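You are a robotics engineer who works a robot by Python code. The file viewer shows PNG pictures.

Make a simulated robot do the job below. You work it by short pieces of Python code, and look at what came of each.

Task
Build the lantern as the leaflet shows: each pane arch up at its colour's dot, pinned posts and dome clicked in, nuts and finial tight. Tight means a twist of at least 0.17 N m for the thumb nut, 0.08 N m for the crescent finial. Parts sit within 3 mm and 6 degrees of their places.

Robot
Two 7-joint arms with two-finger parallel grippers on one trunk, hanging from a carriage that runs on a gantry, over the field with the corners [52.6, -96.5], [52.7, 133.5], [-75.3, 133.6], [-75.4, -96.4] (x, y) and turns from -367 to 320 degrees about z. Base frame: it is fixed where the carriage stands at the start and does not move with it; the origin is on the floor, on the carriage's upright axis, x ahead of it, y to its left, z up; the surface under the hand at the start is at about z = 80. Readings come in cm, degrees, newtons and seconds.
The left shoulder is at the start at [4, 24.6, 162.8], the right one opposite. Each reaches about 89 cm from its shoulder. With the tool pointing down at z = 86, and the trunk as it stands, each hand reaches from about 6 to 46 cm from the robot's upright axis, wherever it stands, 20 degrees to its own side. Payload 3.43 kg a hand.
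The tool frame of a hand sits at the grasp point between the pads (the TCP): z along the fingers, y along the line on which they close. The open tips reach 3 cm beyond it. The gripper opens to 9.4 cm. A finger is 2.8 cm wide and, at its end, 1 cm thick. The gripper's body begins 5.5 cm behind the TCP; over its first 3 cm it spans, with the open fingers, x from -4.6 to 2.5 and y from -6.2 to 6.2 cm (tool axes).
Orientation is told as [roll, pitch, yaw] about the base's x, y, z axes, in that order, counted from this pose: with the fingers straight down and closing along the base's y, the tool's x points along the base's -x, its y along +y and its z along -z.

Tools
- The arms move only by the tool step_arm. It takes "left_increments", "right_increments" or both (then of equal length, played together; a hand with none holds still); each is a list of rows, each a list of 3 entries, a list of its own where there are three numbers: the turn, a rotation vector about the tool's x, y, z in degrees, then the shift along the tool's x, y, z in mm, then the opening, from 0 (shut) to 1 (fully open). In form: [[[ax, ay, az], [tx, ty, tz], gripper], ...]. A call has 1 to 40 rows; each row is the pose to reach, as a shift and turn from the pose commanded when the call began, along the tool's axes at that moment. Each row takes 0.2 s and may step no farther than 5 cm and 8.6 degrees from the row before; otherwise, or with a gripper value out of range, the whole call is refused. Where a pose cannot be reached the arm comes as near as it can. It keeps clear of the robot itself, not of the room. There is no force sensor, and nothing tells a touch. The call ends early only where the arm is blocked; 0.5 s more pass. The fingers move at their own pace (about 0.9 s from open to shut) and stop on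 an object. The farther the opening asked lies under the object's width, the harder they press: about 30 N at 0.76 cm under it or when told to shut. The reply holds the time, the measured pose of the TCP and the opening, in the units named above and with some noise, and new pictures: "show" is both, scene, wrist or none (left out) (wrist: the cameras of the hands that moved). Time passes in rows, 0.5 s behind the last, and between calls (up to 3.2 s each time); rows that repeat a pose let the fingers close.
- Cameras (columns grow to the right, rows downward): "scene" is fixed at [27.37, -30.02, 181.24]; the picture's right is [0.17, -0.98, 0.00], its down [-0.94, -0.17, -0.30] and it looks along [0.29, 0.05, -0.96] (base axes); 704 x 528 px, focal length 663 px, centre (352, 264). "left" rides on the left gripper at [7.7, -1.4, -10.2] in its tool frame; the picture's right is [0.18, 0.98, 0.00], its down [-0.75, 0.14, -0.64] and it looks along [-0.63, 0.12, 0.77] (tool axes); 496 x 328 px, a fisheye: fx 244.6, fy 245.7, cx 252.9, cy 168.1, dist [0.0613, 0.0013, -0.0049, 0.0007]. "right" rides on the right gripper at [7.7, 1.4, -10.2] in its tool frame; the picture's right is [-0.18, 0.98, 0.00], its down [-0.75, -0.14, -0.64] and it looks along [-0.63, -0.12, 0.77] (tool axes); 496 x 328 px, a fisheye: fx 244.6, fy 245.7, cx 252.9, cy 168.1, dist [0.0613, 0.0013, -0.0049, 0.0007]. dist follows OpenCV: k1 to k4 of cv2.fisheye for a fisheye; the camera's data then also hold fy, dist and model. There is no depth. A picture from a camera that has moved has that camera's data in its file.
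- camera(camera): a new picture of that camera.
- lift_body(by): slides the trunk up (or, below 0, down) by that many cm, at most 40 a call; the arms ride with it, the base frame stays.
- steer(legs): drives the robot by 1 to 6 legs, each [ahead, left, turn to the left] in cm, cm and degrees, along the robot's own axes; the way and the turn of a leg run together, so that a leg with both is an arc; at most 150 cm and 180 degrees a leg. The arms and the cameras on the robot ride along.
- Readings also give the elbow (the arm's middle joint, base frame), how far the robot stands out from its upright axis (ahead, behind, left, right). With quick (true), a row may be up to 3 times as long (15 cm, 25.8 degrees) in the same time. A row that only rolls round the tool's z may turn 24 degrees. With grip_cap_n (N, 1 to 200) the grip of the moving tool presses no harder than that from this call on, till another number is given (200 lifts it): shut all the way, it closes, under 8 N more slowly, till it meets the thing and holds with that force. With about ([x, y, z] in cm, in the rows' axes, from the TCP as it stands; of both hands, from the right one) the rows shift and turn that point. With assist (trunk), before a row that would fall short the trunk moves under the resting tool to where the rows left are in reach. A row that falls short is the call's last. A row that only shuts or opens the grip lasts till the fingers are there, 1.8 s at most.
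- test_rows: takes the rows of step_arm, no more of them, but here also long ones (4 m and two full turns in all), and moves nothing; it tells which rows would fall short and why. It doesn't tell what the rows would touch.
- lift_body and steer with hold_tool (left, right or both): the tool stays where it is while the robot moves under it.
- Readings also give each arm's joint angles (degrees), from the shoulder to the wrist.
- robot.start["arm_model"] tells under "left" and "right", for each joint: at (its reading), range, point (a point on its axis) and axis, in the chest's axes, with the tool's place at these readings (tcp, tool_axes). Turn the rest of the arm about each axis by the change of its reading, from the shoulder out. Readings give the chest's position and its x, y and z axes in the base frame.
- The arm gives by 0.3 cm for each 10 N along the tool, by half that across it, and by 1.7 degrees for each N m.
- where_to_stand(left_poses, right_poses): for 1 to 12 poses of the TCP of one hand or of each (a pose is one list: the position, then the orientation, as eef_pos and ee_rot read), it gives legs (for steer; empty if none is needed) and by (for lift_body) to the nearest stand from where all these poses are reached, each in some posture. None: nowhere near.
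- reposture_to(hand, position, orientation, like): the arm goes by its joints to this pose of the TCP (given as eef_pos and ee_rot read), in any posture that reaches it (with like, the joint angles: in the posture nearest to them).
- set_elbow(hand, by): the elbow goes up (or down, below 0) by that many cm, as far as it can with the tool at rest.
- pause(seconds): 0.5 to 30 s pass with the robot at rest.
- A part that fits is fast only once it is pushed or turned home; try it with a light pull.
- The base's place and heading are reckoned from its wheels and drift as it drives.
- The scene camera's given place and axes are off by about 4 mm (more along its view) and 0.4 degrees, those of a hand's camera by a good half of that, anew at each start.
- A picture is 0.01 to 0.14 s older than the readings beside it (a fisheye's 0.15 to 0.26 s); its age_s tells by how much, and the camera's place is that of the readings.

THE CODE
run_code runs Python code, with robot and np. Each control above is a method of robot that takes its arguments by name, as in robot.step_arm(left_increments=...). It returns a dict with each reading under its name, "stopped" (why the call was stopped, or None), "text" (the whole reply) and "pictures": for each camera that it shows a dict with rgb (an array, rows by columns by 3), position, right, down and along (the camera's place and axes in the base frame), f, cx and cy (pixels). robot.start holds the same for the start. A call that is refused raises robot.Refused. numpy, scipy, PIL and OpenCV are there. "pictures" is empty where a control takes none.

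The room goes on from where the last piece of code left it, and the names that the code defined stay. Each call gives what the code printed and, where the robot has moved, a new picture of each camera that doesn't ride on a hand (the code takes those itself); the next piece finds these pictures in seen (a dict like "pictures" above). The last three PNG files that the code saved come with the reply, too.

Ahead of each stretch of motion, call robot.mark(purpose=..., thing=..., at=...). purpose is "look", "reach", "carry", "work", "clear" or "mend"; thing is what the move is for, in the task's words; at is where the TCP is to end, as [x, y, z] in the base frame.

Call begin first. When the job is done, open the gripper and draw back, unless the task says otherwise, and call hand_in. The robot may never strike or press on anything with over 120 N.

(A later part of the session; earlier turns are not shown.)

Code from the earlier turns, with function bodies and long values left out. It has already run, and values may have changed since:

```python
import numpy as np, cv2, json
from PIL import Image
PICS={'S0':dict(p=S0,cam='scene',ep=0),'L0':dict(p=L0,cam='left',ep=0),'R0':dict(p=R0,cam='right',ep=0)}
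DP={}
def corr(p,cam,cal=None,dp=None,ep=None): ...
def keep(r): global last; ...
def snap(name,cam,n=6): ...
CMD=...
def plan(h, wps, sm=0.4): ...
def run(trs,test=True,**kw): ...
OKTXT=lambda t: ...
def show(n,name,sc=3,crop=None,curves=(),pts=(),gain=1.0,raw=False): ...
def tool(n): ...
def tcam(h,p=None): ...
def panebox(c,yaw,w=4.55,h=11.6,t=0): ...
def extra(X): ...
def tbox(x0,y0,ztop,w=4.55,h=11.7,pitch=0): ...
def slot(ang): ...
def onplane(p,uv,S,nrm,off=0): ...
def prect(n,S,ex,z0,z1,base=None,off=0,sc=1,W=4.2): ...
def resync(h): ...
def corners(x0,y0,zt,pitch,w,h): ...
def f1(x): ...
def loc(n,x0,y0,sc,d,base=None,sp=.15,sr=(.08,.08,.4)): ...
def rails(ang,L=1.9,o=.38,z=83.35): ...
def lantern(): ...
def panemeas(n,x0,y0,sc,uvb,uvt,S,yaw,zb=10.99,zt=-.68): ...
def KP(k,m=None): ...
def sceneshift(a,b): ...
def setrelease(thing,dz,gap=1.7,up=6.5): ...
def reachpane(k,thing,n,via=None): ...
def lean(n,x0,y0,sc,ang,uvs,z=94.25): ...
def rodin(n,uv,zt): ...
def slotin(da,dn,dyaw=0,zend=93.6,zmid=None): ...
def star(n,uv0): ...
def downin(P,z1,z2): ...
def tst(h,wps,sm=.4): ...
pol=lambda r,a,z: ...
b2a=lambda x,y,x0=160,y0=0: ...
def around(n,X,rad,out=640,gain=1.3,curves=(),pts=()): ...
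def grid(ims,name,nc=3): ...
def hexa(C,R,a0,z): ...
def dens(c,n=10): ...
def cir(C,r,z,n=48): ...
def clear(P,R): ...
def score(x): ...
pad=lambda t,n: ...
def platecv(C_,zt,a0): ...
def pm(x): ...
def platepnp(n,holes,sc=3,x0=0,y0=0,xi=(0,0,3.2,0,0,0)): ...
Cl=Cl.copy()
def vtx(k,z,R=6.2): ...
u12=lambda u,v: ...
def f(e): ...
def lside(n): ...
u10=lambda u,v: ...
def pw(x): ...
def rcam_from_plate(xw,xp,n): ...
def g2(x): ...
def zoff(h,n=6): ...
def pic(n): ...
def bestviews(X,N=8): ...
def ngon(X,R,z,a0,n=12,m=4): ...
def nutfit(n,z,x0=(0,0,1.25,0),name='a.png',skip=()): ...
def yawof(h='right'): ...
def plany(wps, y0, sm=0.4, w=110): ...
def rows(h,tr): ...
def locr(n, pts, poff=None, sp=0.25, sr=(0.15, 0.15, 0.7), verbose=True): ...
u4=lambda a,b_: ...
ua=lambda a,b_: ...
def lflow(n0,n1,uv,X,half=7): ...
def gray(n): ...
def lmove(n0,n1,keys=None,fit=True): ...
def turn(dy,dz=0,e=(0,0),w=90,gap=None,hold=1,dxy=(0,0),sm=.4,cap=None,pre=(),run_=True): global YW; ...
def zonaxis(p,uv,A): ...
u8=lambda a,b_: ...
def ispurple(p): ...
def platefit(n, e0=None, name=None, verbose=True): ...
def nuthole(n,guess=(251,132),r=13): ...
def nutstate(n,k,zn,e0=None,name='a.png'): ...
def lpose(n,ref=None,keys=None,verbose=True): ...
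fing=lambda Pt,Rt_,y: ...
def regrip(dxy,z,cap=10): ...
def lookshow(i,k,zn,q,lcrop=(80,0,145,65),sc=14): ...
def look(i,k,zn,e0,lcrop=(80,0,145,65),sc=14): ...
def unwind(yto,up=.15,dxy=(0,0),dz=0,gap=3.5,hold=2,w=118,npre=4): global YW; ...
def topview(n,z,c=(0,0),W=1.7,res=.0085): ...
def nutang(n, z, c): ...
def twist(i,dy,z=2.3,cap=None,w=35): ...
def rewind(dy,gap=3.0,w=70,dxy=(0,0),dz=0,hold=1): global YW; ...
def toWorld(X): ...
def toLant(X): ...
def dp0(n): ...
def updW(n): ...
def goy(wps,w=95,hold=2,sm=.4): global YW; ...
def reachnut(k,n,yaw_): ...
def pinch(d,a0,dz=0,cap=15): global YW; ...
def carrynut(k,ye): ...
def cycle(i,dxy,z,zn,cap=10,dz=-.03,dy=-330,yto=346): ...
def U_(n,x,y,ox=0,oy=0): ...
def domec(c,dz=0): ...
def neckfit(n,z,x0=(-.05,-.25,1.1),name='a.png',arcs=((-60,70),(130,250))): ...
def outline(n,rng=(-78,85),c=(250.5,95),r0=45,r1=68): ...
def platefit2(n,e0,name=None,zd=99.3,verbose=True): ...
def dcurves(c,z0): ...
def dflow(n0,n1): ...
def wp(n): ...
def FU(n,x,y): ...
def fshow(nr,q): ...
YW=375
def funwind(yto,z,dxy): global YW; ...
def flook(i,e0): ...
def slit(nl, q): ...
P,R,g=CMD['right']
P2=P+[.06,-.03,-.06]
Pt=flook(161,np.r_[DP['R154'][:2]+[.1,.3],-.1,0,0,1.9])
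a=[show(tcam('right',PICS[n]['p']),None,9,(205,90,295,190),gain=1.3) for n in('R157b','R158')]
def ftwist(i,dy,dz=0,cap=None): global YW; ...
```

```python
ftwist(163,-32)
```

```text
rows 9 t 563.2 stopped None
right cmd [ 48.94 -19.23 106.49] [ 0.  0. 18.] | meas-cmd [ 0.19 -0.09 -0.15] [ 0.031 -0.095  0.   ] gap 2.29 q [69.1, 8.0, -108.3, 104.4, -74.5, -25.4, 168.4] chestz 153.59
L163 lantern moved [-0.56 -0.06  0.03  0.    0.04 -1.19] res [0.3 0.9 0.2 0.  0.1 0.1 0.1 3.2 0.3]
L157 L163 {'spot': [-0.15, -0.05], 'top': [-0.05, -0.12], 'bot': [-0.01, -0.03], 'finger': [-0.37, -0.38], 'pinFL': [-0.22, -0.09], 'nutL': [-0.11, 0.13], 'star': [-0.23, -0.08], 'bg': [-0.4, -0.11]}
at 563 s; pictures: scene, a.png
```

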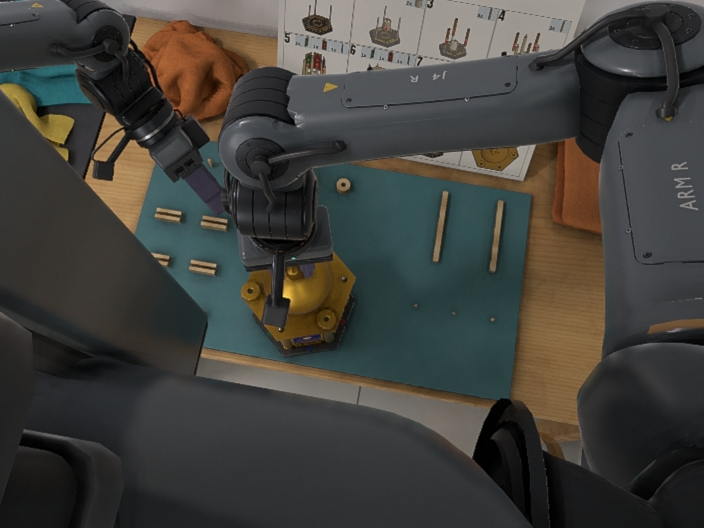

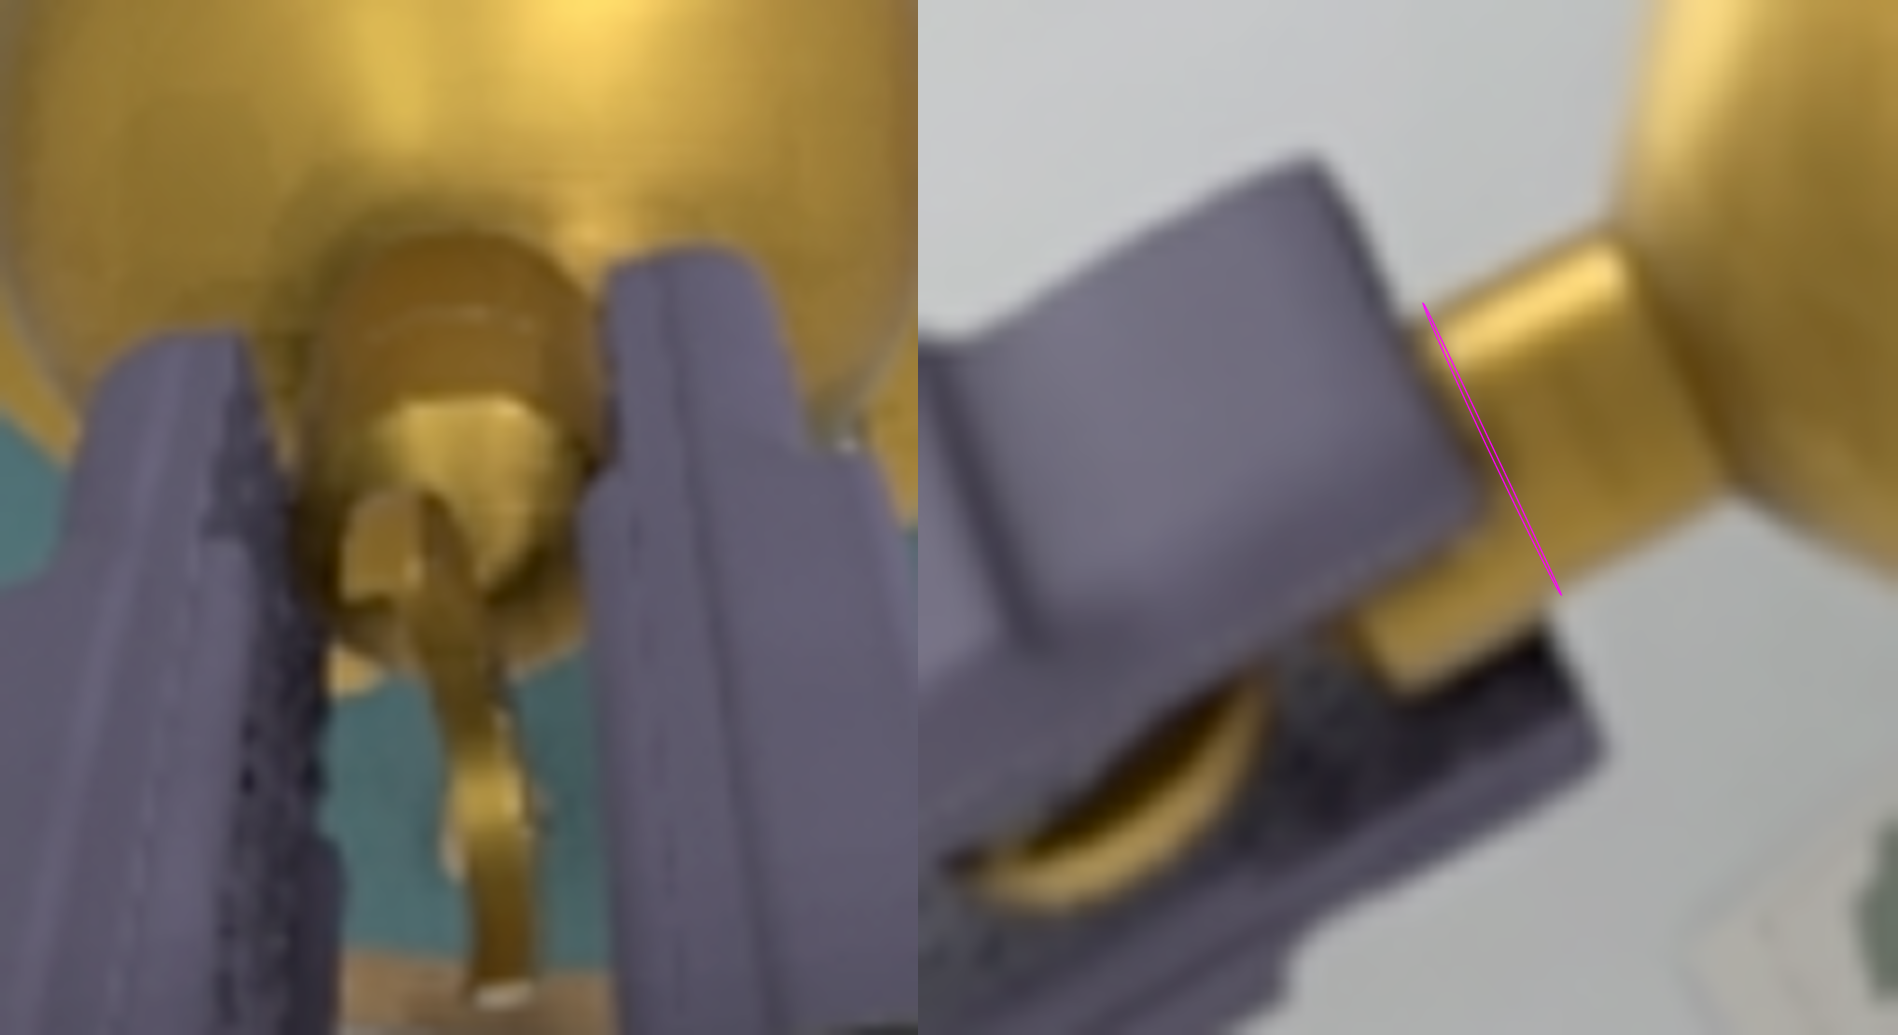

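```python
P,R,g=CMD['right']
pre=[(P+[0,0,.05],R,2.8)]*3;old=CMD['right'];CMD['right']=list(pre[-1]);tr=turn(23,dz=.17,w=50,hold=2,pre=pre,run_=False);CMD['right']=old
run({'right':tr},quick=True);YW+=23
snap('R161','right',12);snap('L164','left',16);q=lpose('L164');dflow('L157','L164')
platefit2('R161',DP['R154'],None,zd=98.1);Pt,Rt_=tool('R161');print('tool',(Pt-Cl*[1,1,0]).round(3))
x=nutfit('R161',Pt[2]-104.1,(0.0,-.05,1.17,0),name='b.png',skip=(5,6));fshow('R161',q)
```

```text
rows 10 t 566.0 stopped None
right cmd [ 48.94 -19.23 106.71] [ 0.  0. 41.] | meas-cmd [ 0.01 -0.12 -0.13] [ 0.076  0.065 -0.4  ] gap 2.75 q [71.1, 7.4, -110.3, 105.2, -72.8, -24.0, 146.9] chestz 153.59
L164 lantern moved [-0.54 -0.06  0.05  0.04  0.06 -1.22] res [0.4 0.8 0.1 0.1 0.2 0.1 0.  0.7 0.6]
L157 L164 {'spot': [-0.16, 0.15], 'top': [-0.07, 0.1], 'bot': [-0.06, 0.1], 'finger': [-0.51, 0.22], 'pinFL': [-0.41, 0.37], 'nutL': [-0.14, 0.4], 'star': [-0.32, 0.17], 'bg': [-0.7, 0.09]}
fit [ 0.62  -0.026 -0.115  0.385 -0.27   1.969] n 148 med px 0.12
tool [ -0.065   0.097 106.42 ]
nut in tool [  0.013  -0.144   1.158 -11.209] res 0.21
b.png crop [180, 60] scale 10
at 566 s; pictures: scene, b.png, a.png
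```

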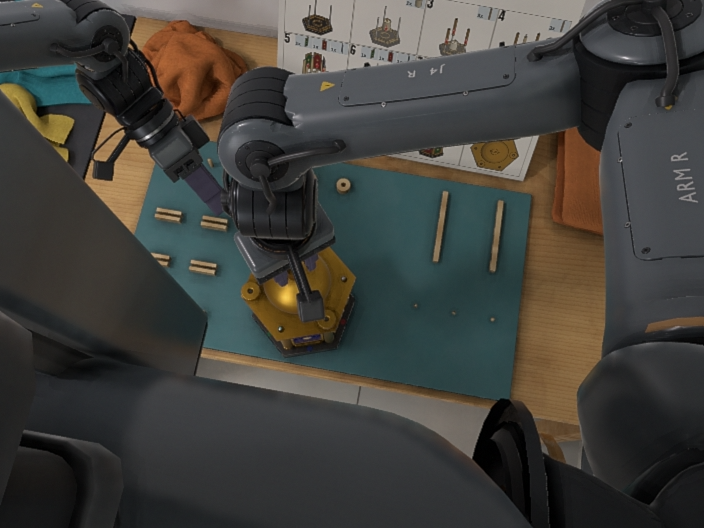

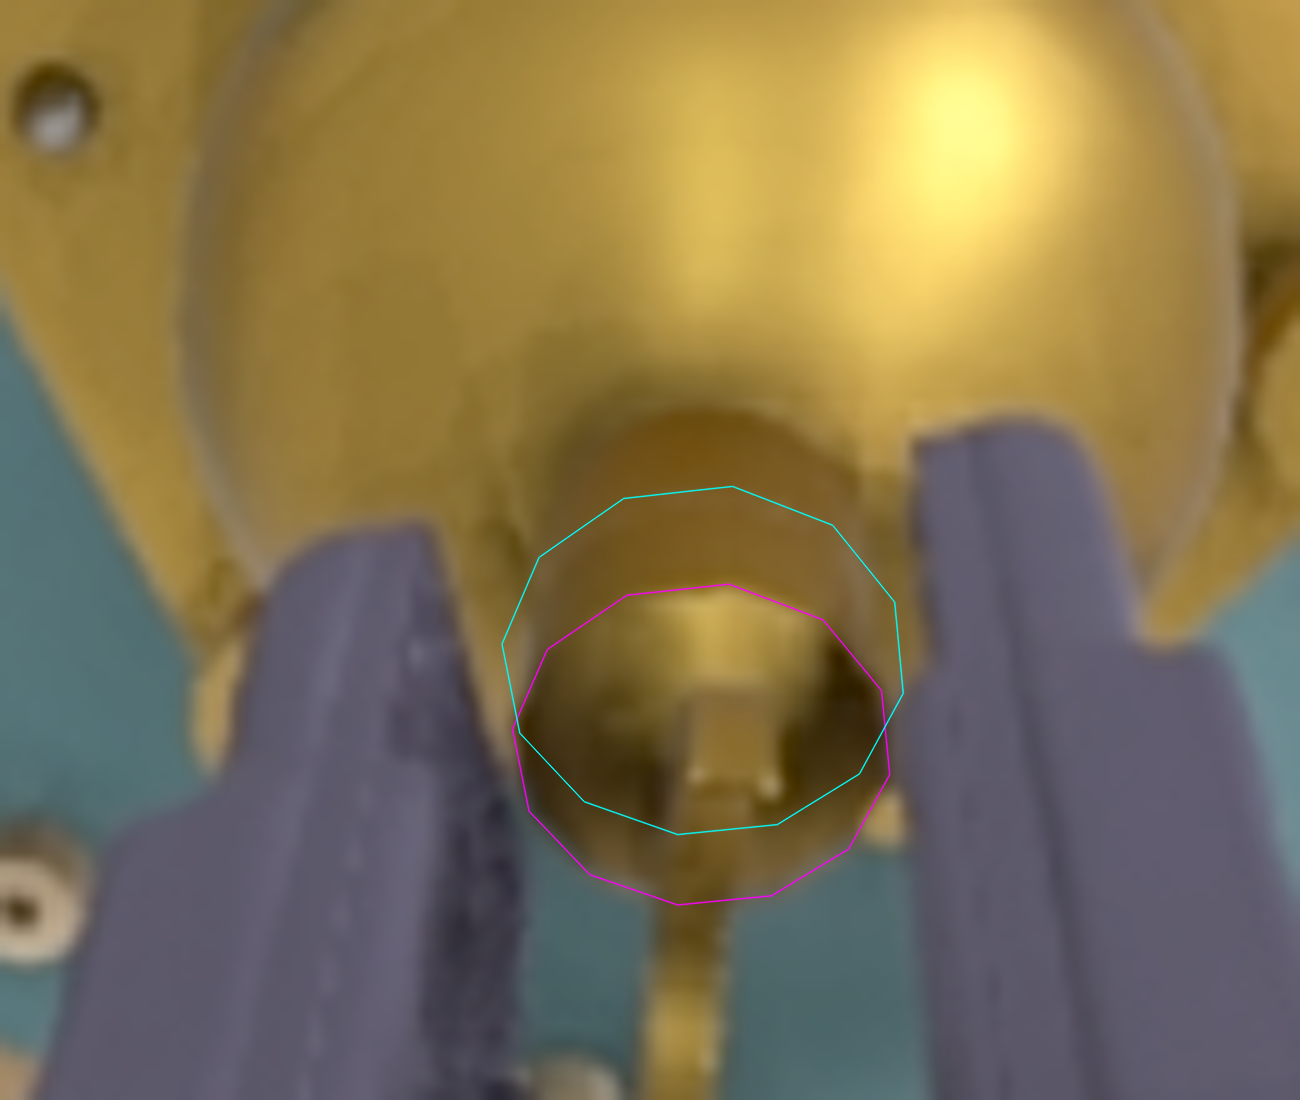

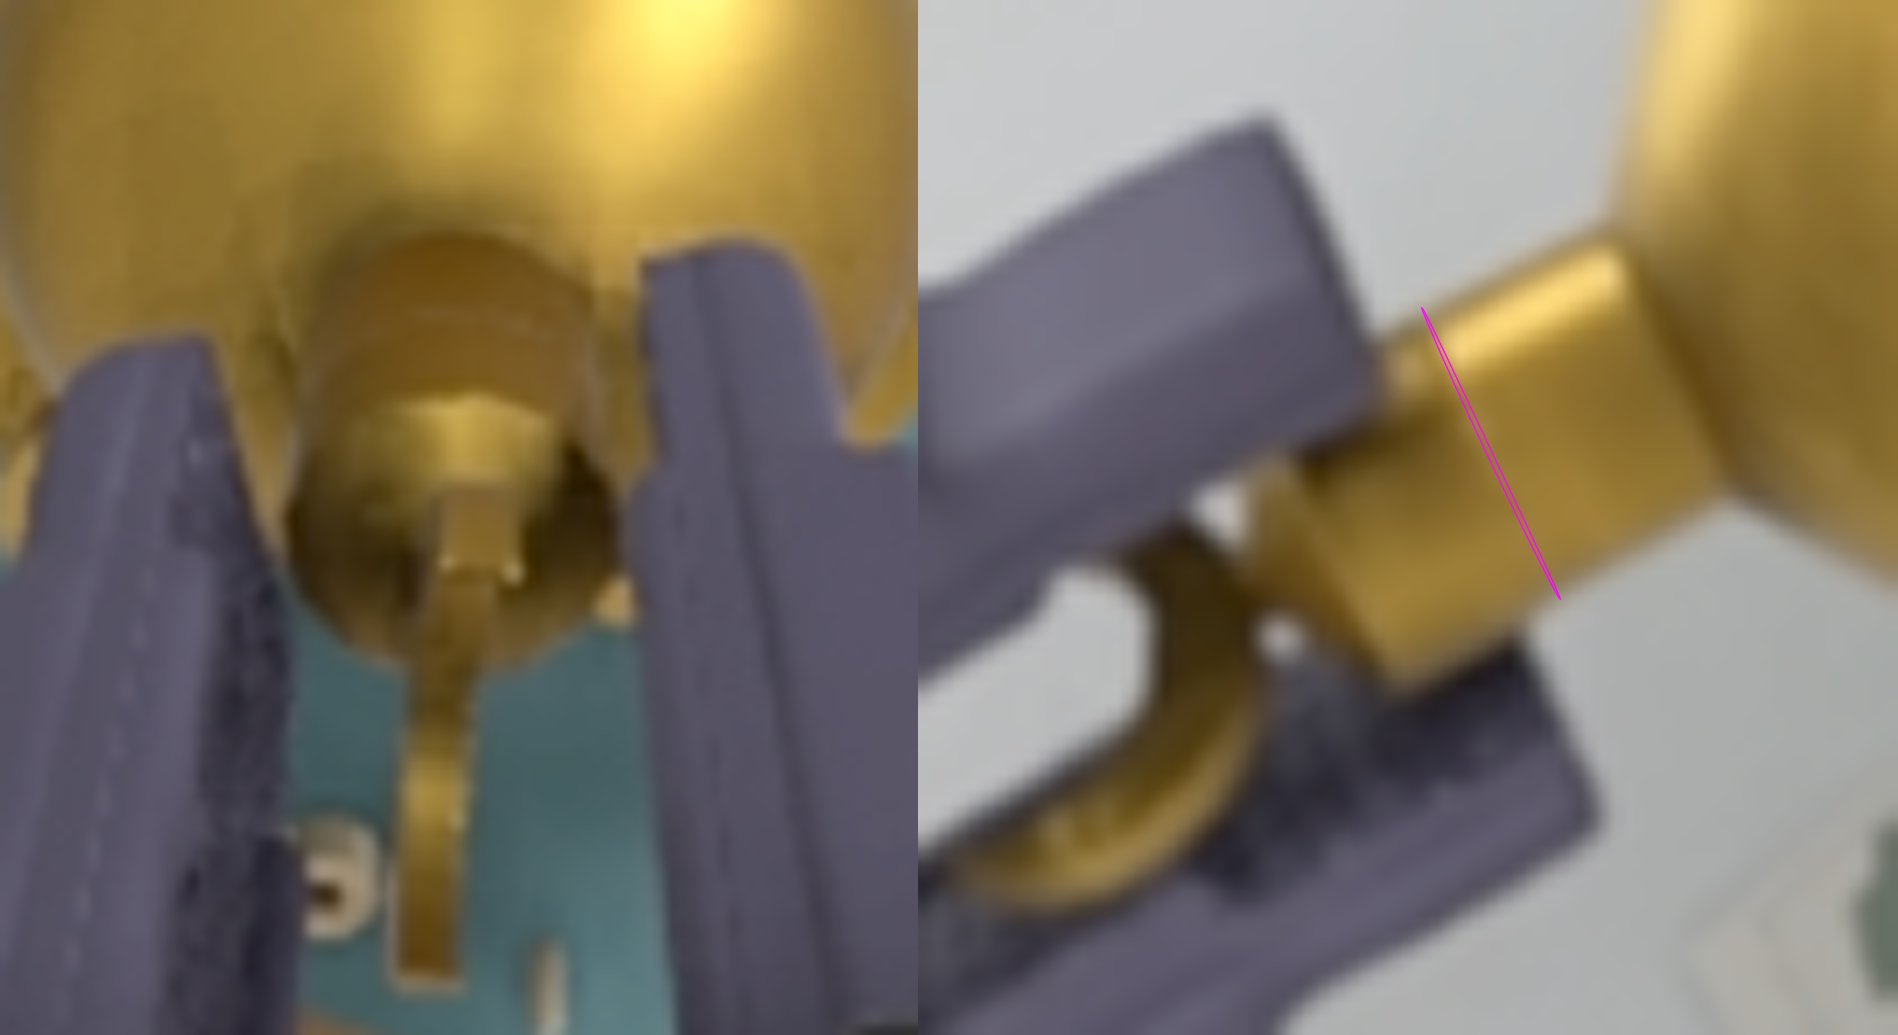

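```python
P,R,g=CMD['right'];P2=P+[.035,-.04,0]
run({'right':[(P2,R,g),(P2,R,0.0)]},test=False,grip_cap_n=13)
ftwist(165,-29,dz=-.2,cap=13)
x=nutfit('R162',2.2,(0.0,-.05,1.17,0),name='b.png',skip=(2,3,5,6,8,9))
```

```text
rows 2 t 567.1 stopped None
right cmd [ 48.975 -19.27  106.71 ] [ 0.  0. 41.] | meas-cmd [-0.005 -0.11  -0.14 ] [ 0.076  0.065 -0.3  ] gap 2.18 q [71.1, 7.4, -110.3, 105.2, -72.8, -24.0, 146.9] chestz 153.59
rows 11 t 569.4 stopped None
right cmd [ 48.975 -19.27  106.51 ] [ 0.  0. 12.] | meas-cmd [ 0.245  0.01  -0.14 ] [0.  0.  0.3] gap 2.21 q [63.5, 9.9, -101.5, 103.9, -80.7, -29.2, 172.3] chestz 153.52
L165 lantern moved [-0.53 -0.09  0.05  0.06  0.04 -1.17] res [0.4 0.7 0.1 0.  0.2 0.1 0.  0.3 0.4]
L157 L165 {'spot': [-0.25, 0.46], 'top': [-0.09, 0.25], 'bot': [-0.04, 0.34], 'finger': [-0.53, 0.14], 'pinFL': [-0.46, 0.58], 'nutL': [-0.32, 0.58], 'star': [-0.41, 0.41], 'bg': [-0.96, 0.39]}
nut in tool [ 0.039 -0.051  1.142  3.994] res 0.30
b.png crop [180, 60] scale 10
at 569 s; pictures: scene, a.png, b.png
```

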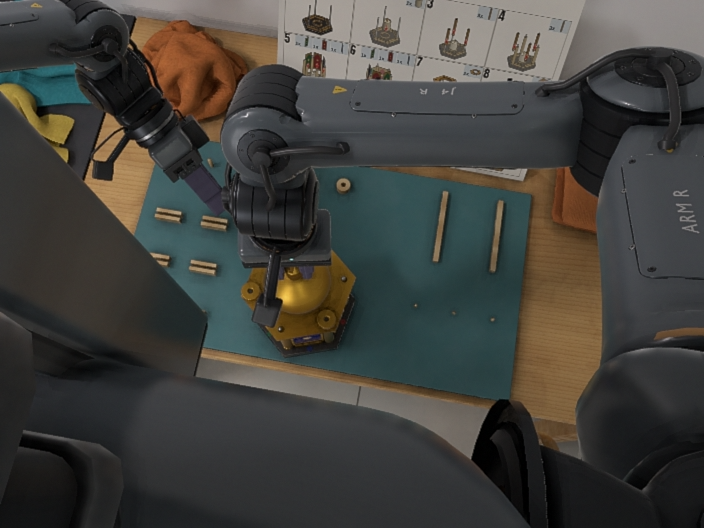

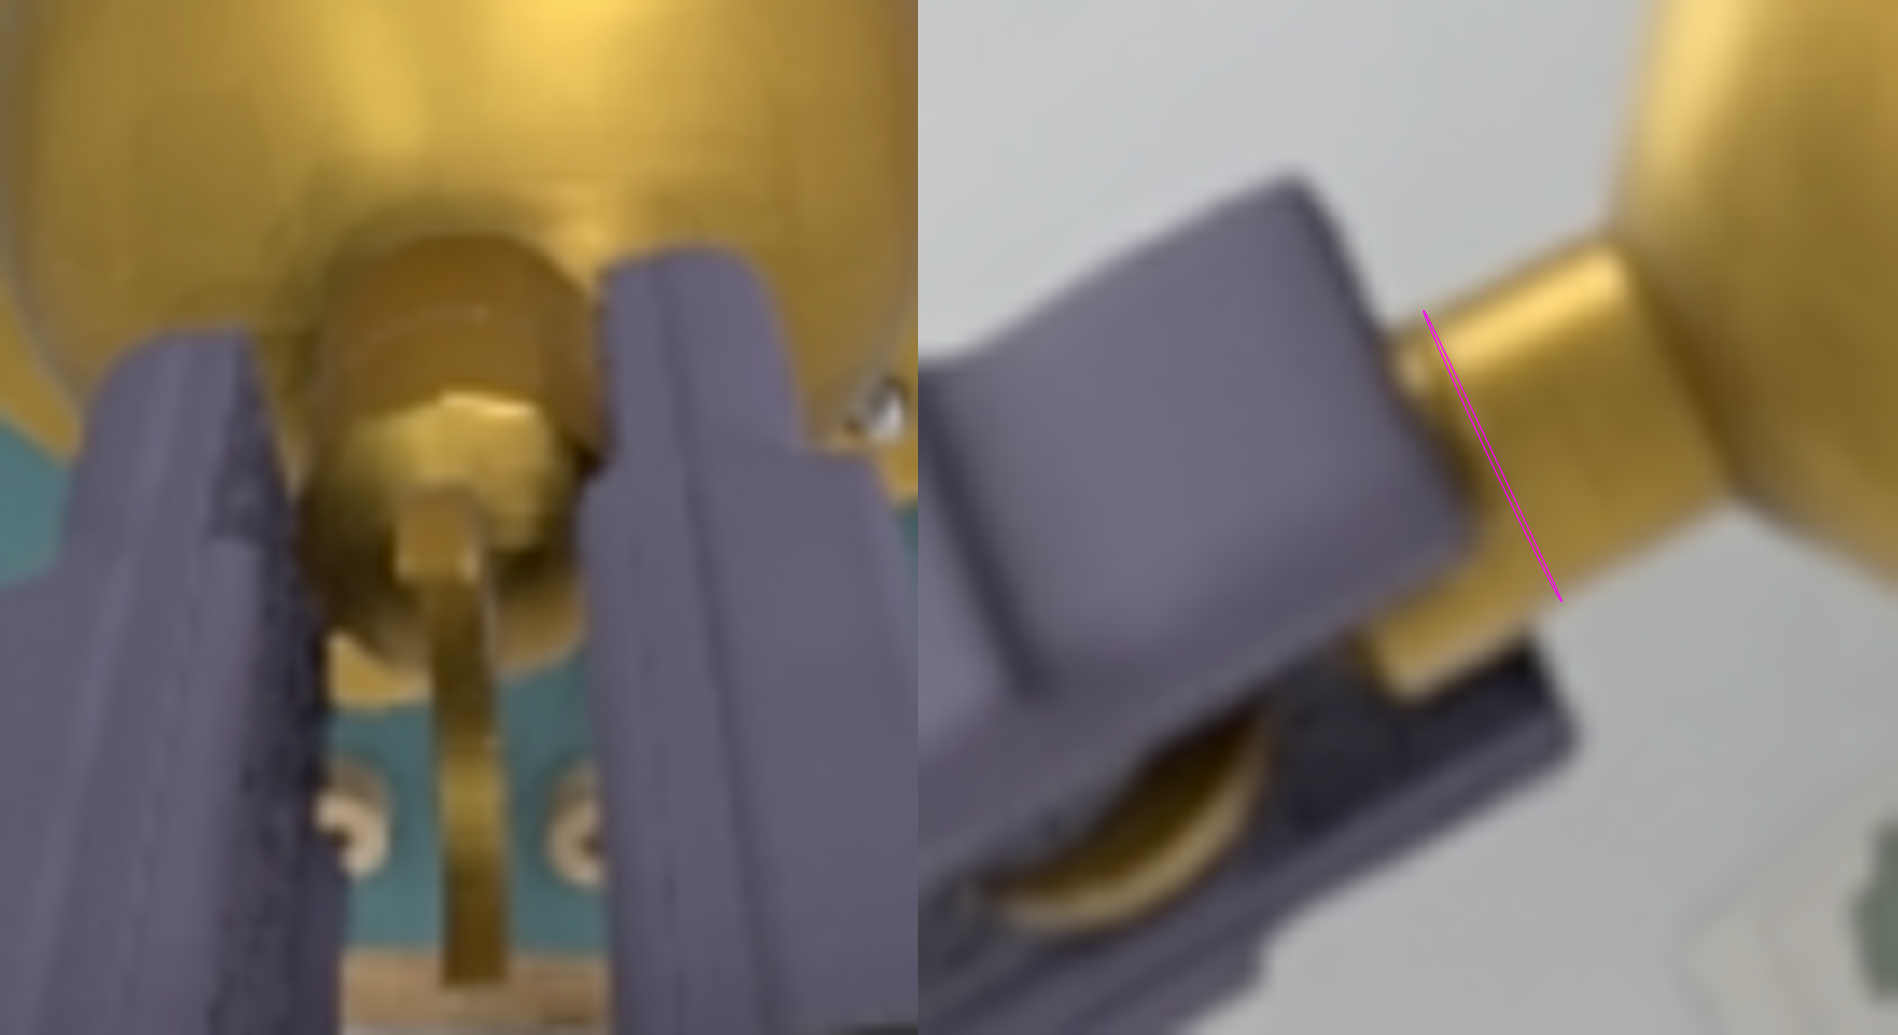

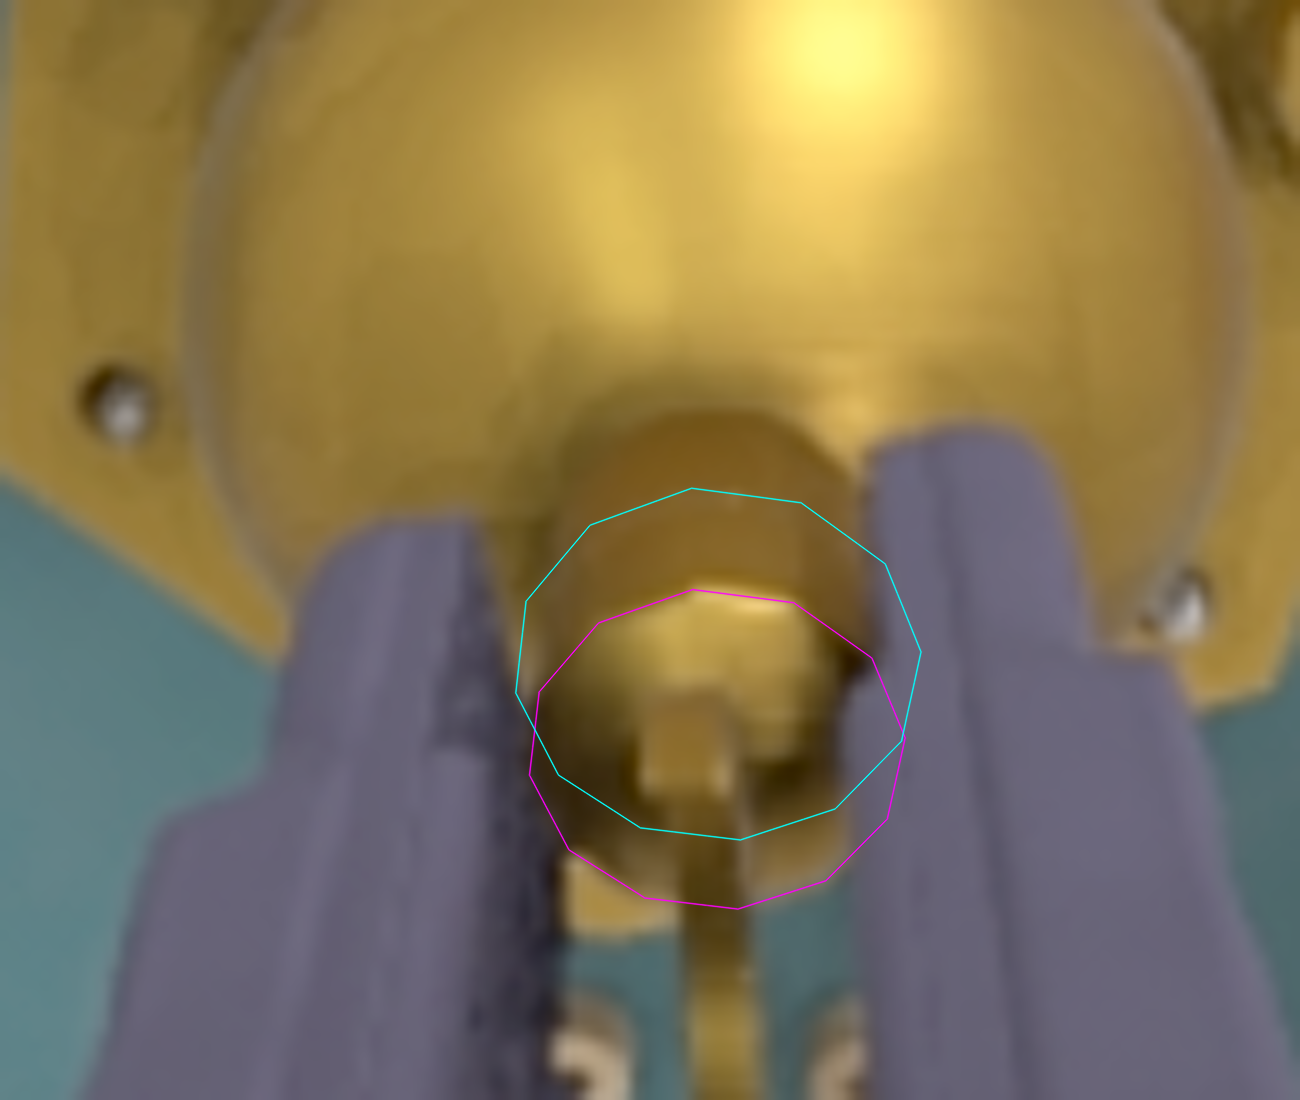

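```python
P,R,g=CMD['right'];robot.mark(purpose='work',thing='dome',at=[P[0],P[1],106.9])
tr=[(P,R,0.0)]*4+[(P+[0,0,.12*i],R,0.0) for i in(1,2,3,4,5,5.5,5.5)]
run({'right':tr},grip_cap_n=2)
snap('R163','right',12);snap('L166','left',16);q=lpose('L166')
platefit2('R163',DP['R154'],None,zd=98.1);Pt,Rt_=tool('R163');print('tool',Pt-Cl*[1,1,0])
dflow('L165','L166');show(q,'a.png',9,(0,25,165,165),[cir(Cl,1.1,103.15)],gain=1.5);
```

```text
rows 11 t 571.9 stopped None
right cmd [ 48.975 -19.27  107.17 ] [ 0.  0. 12.] | meas-cmd [ 0.065  0.03  -0.37 ] [ 0.   0.  -0.3] gap 2.27 q [61.2, 10.2, -98.4, 103.7, -83.7, -30.7, 172.3] chestz 153.48
L166 lantern moved [-0.5  -0.03  0.05  0.04  0.02 -1.26] res [0.4 0.5 0.1 0.  0.2 0.1 0.  0.6 0.4]
fit [ 0.57  -0.186 -0.112  0.439 -0.222  1.905] n 145 med px 0.14
tool [  0.084   0.023 106.694]
L165 L166 {'spot': [0.13, -0.12], 'top': [0.12, -0.1], 'bot': [0.07, -0.19], 'finger': [0.1, 0.29], 'pinFL': [0.28, 0.03], 'nutL': [0.27, 0.04], 'star': [0.38, -0.12], 'bg': [0.85, 0.08]}
a.png crop [0, 25] scale 9
at 572 s; pictures: scene, a.png
```

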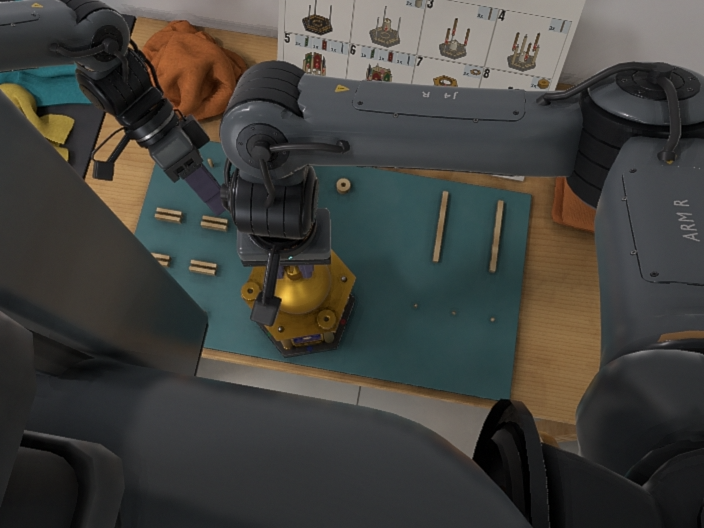

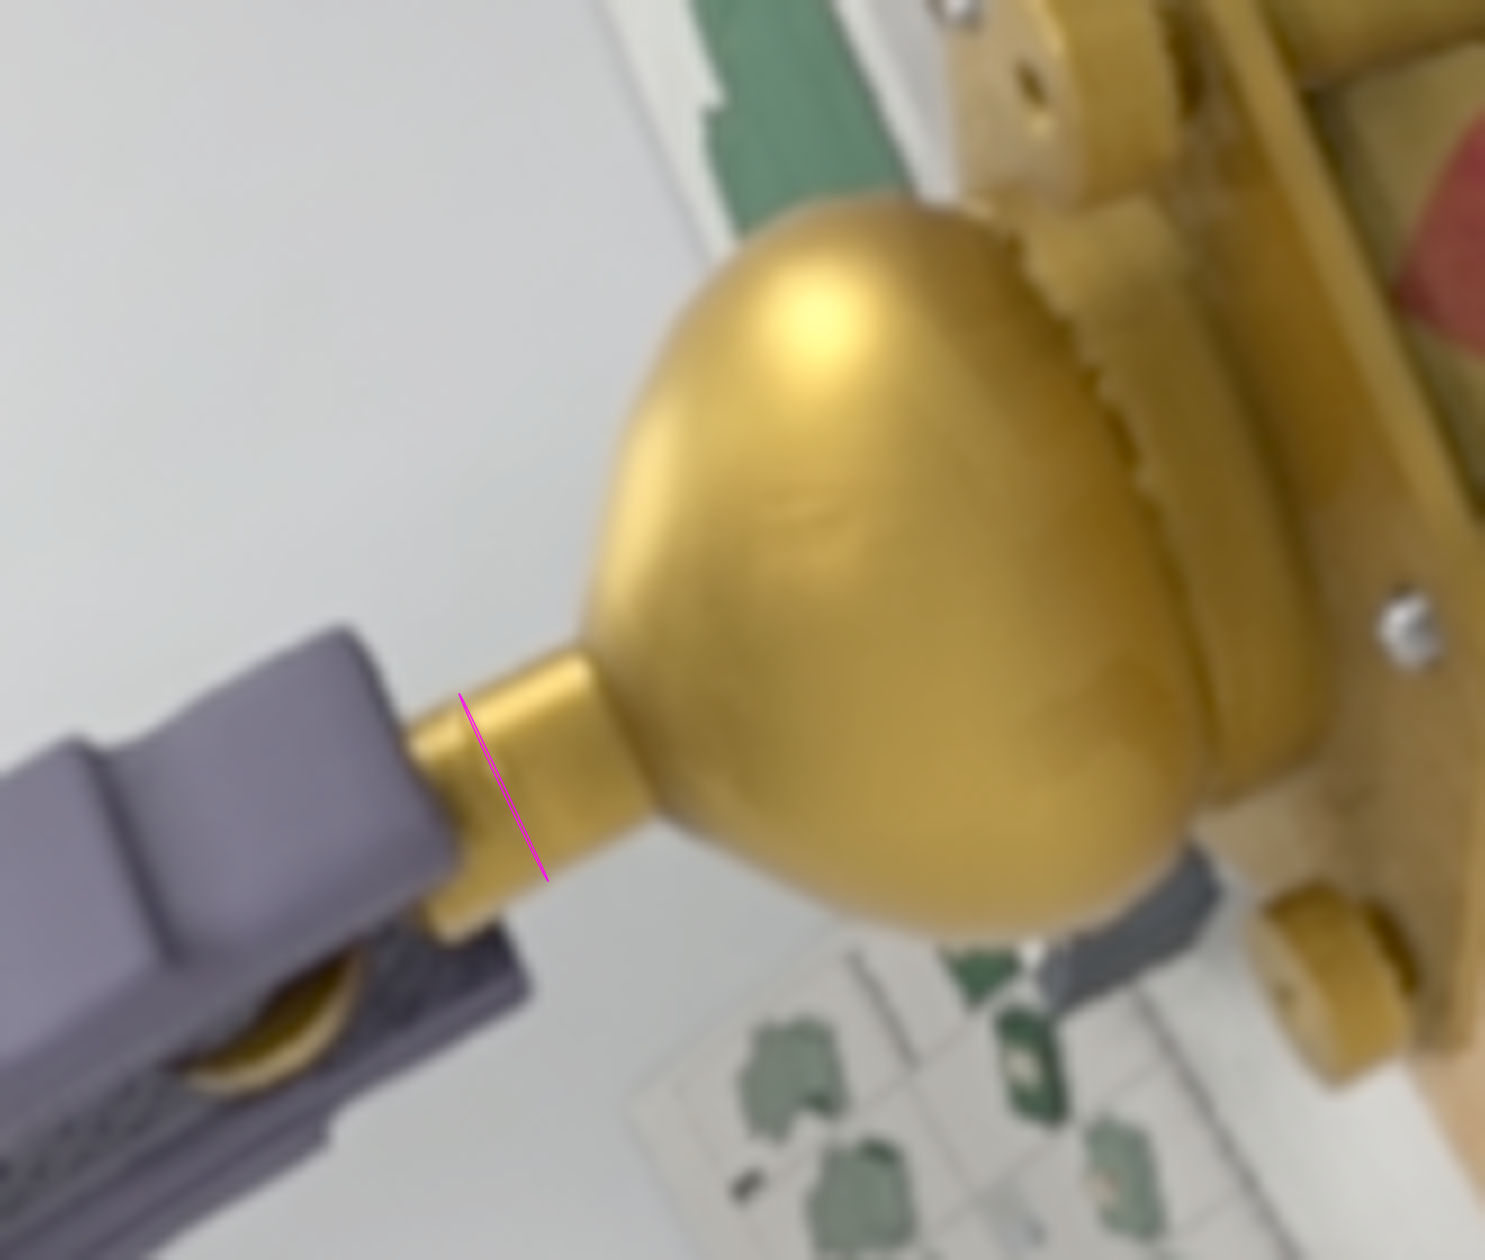

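```python
P,R,g=CMD['right'];E=np.array([54.,-42.,112.5])
robot.mark(purpose='clear',thing='crescent finial',at=E.tolist())
pre=[(P,R,5.5)]*4;old=CMD['right'];CMD['right']=list(pre[-1])
tr=plany([((P[0],P[1],109),YW+8,6,6),((P[0]+.2,P[1]-.2,112.3),YW+25,7,8),((50.5,-25,112.8),YW+35,8,12),(E,YW+55,9.4,14)],YW,w=60,sm=.4);CMD['right']=old
trR=pre+tr+[tr[-1]]
PL,RL,gL=CMD['left'];trL=[(PL,RL,gL)]*4+plan('left',[(PL-RL[:,2]*7+[0,2,3],None,9.4,5)])
n=max(len(trR),len(trL));trR+=[trR[-1]]*(n-len(trR));trL+=[trL[-1]]*(n-len(trL))
t=robot.test_rows(right_increments=rows('right',trR),left_increments=rows('left',trL))['text'];print(t)
if OKTXT(t):
    run({'right':trR,'left':trL},quick=True,grip_cap_n=200);YW+=55
    snap('L167','left',12);snap('R164','right',12);snap('S86','scene',10)
    show(corr(PICS['L167']['p'],'left'),'a.png',6,(0,0,320,200),gain=1.3);show(corr(PICS['R164']['p'],'right'),'b.png',3,gain=1.2);show('S86','c.png',7,(220,210,380,370),gain=1.3)
```

```text
every row is in reach
rows 20 t 577.2 stopped None
right cmd [ 54.  -42.  112.5] [ 0.  0. 67.] | meas-cmd [ 0.27  0.09 -0.17] [ 0.013 -0.223 -0.3  ] gap 9.2 q [92.1, 45.7, -124.2, 123.9, -61.1, -16.4, 96.9] chestz 153.63
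left cmd [ 62.72    1.55  104.073] [-42.6 -10.1 -43.7] | meas-cmd [-0.01  -0.04  -0.153] [-0.209 -0.076 -0.118] gap 9.15 q [63.4, 39.0, -99.1, 68.0, -62.5, 34.0, 68.9] chestz 153.63
a.png crop [0, 0] scale 6
b.png crop [0, 0] scale 3
c.png crop [220, 210] scale 7
at 577 s; pictures: scene, a.png, b.png, c.png
```

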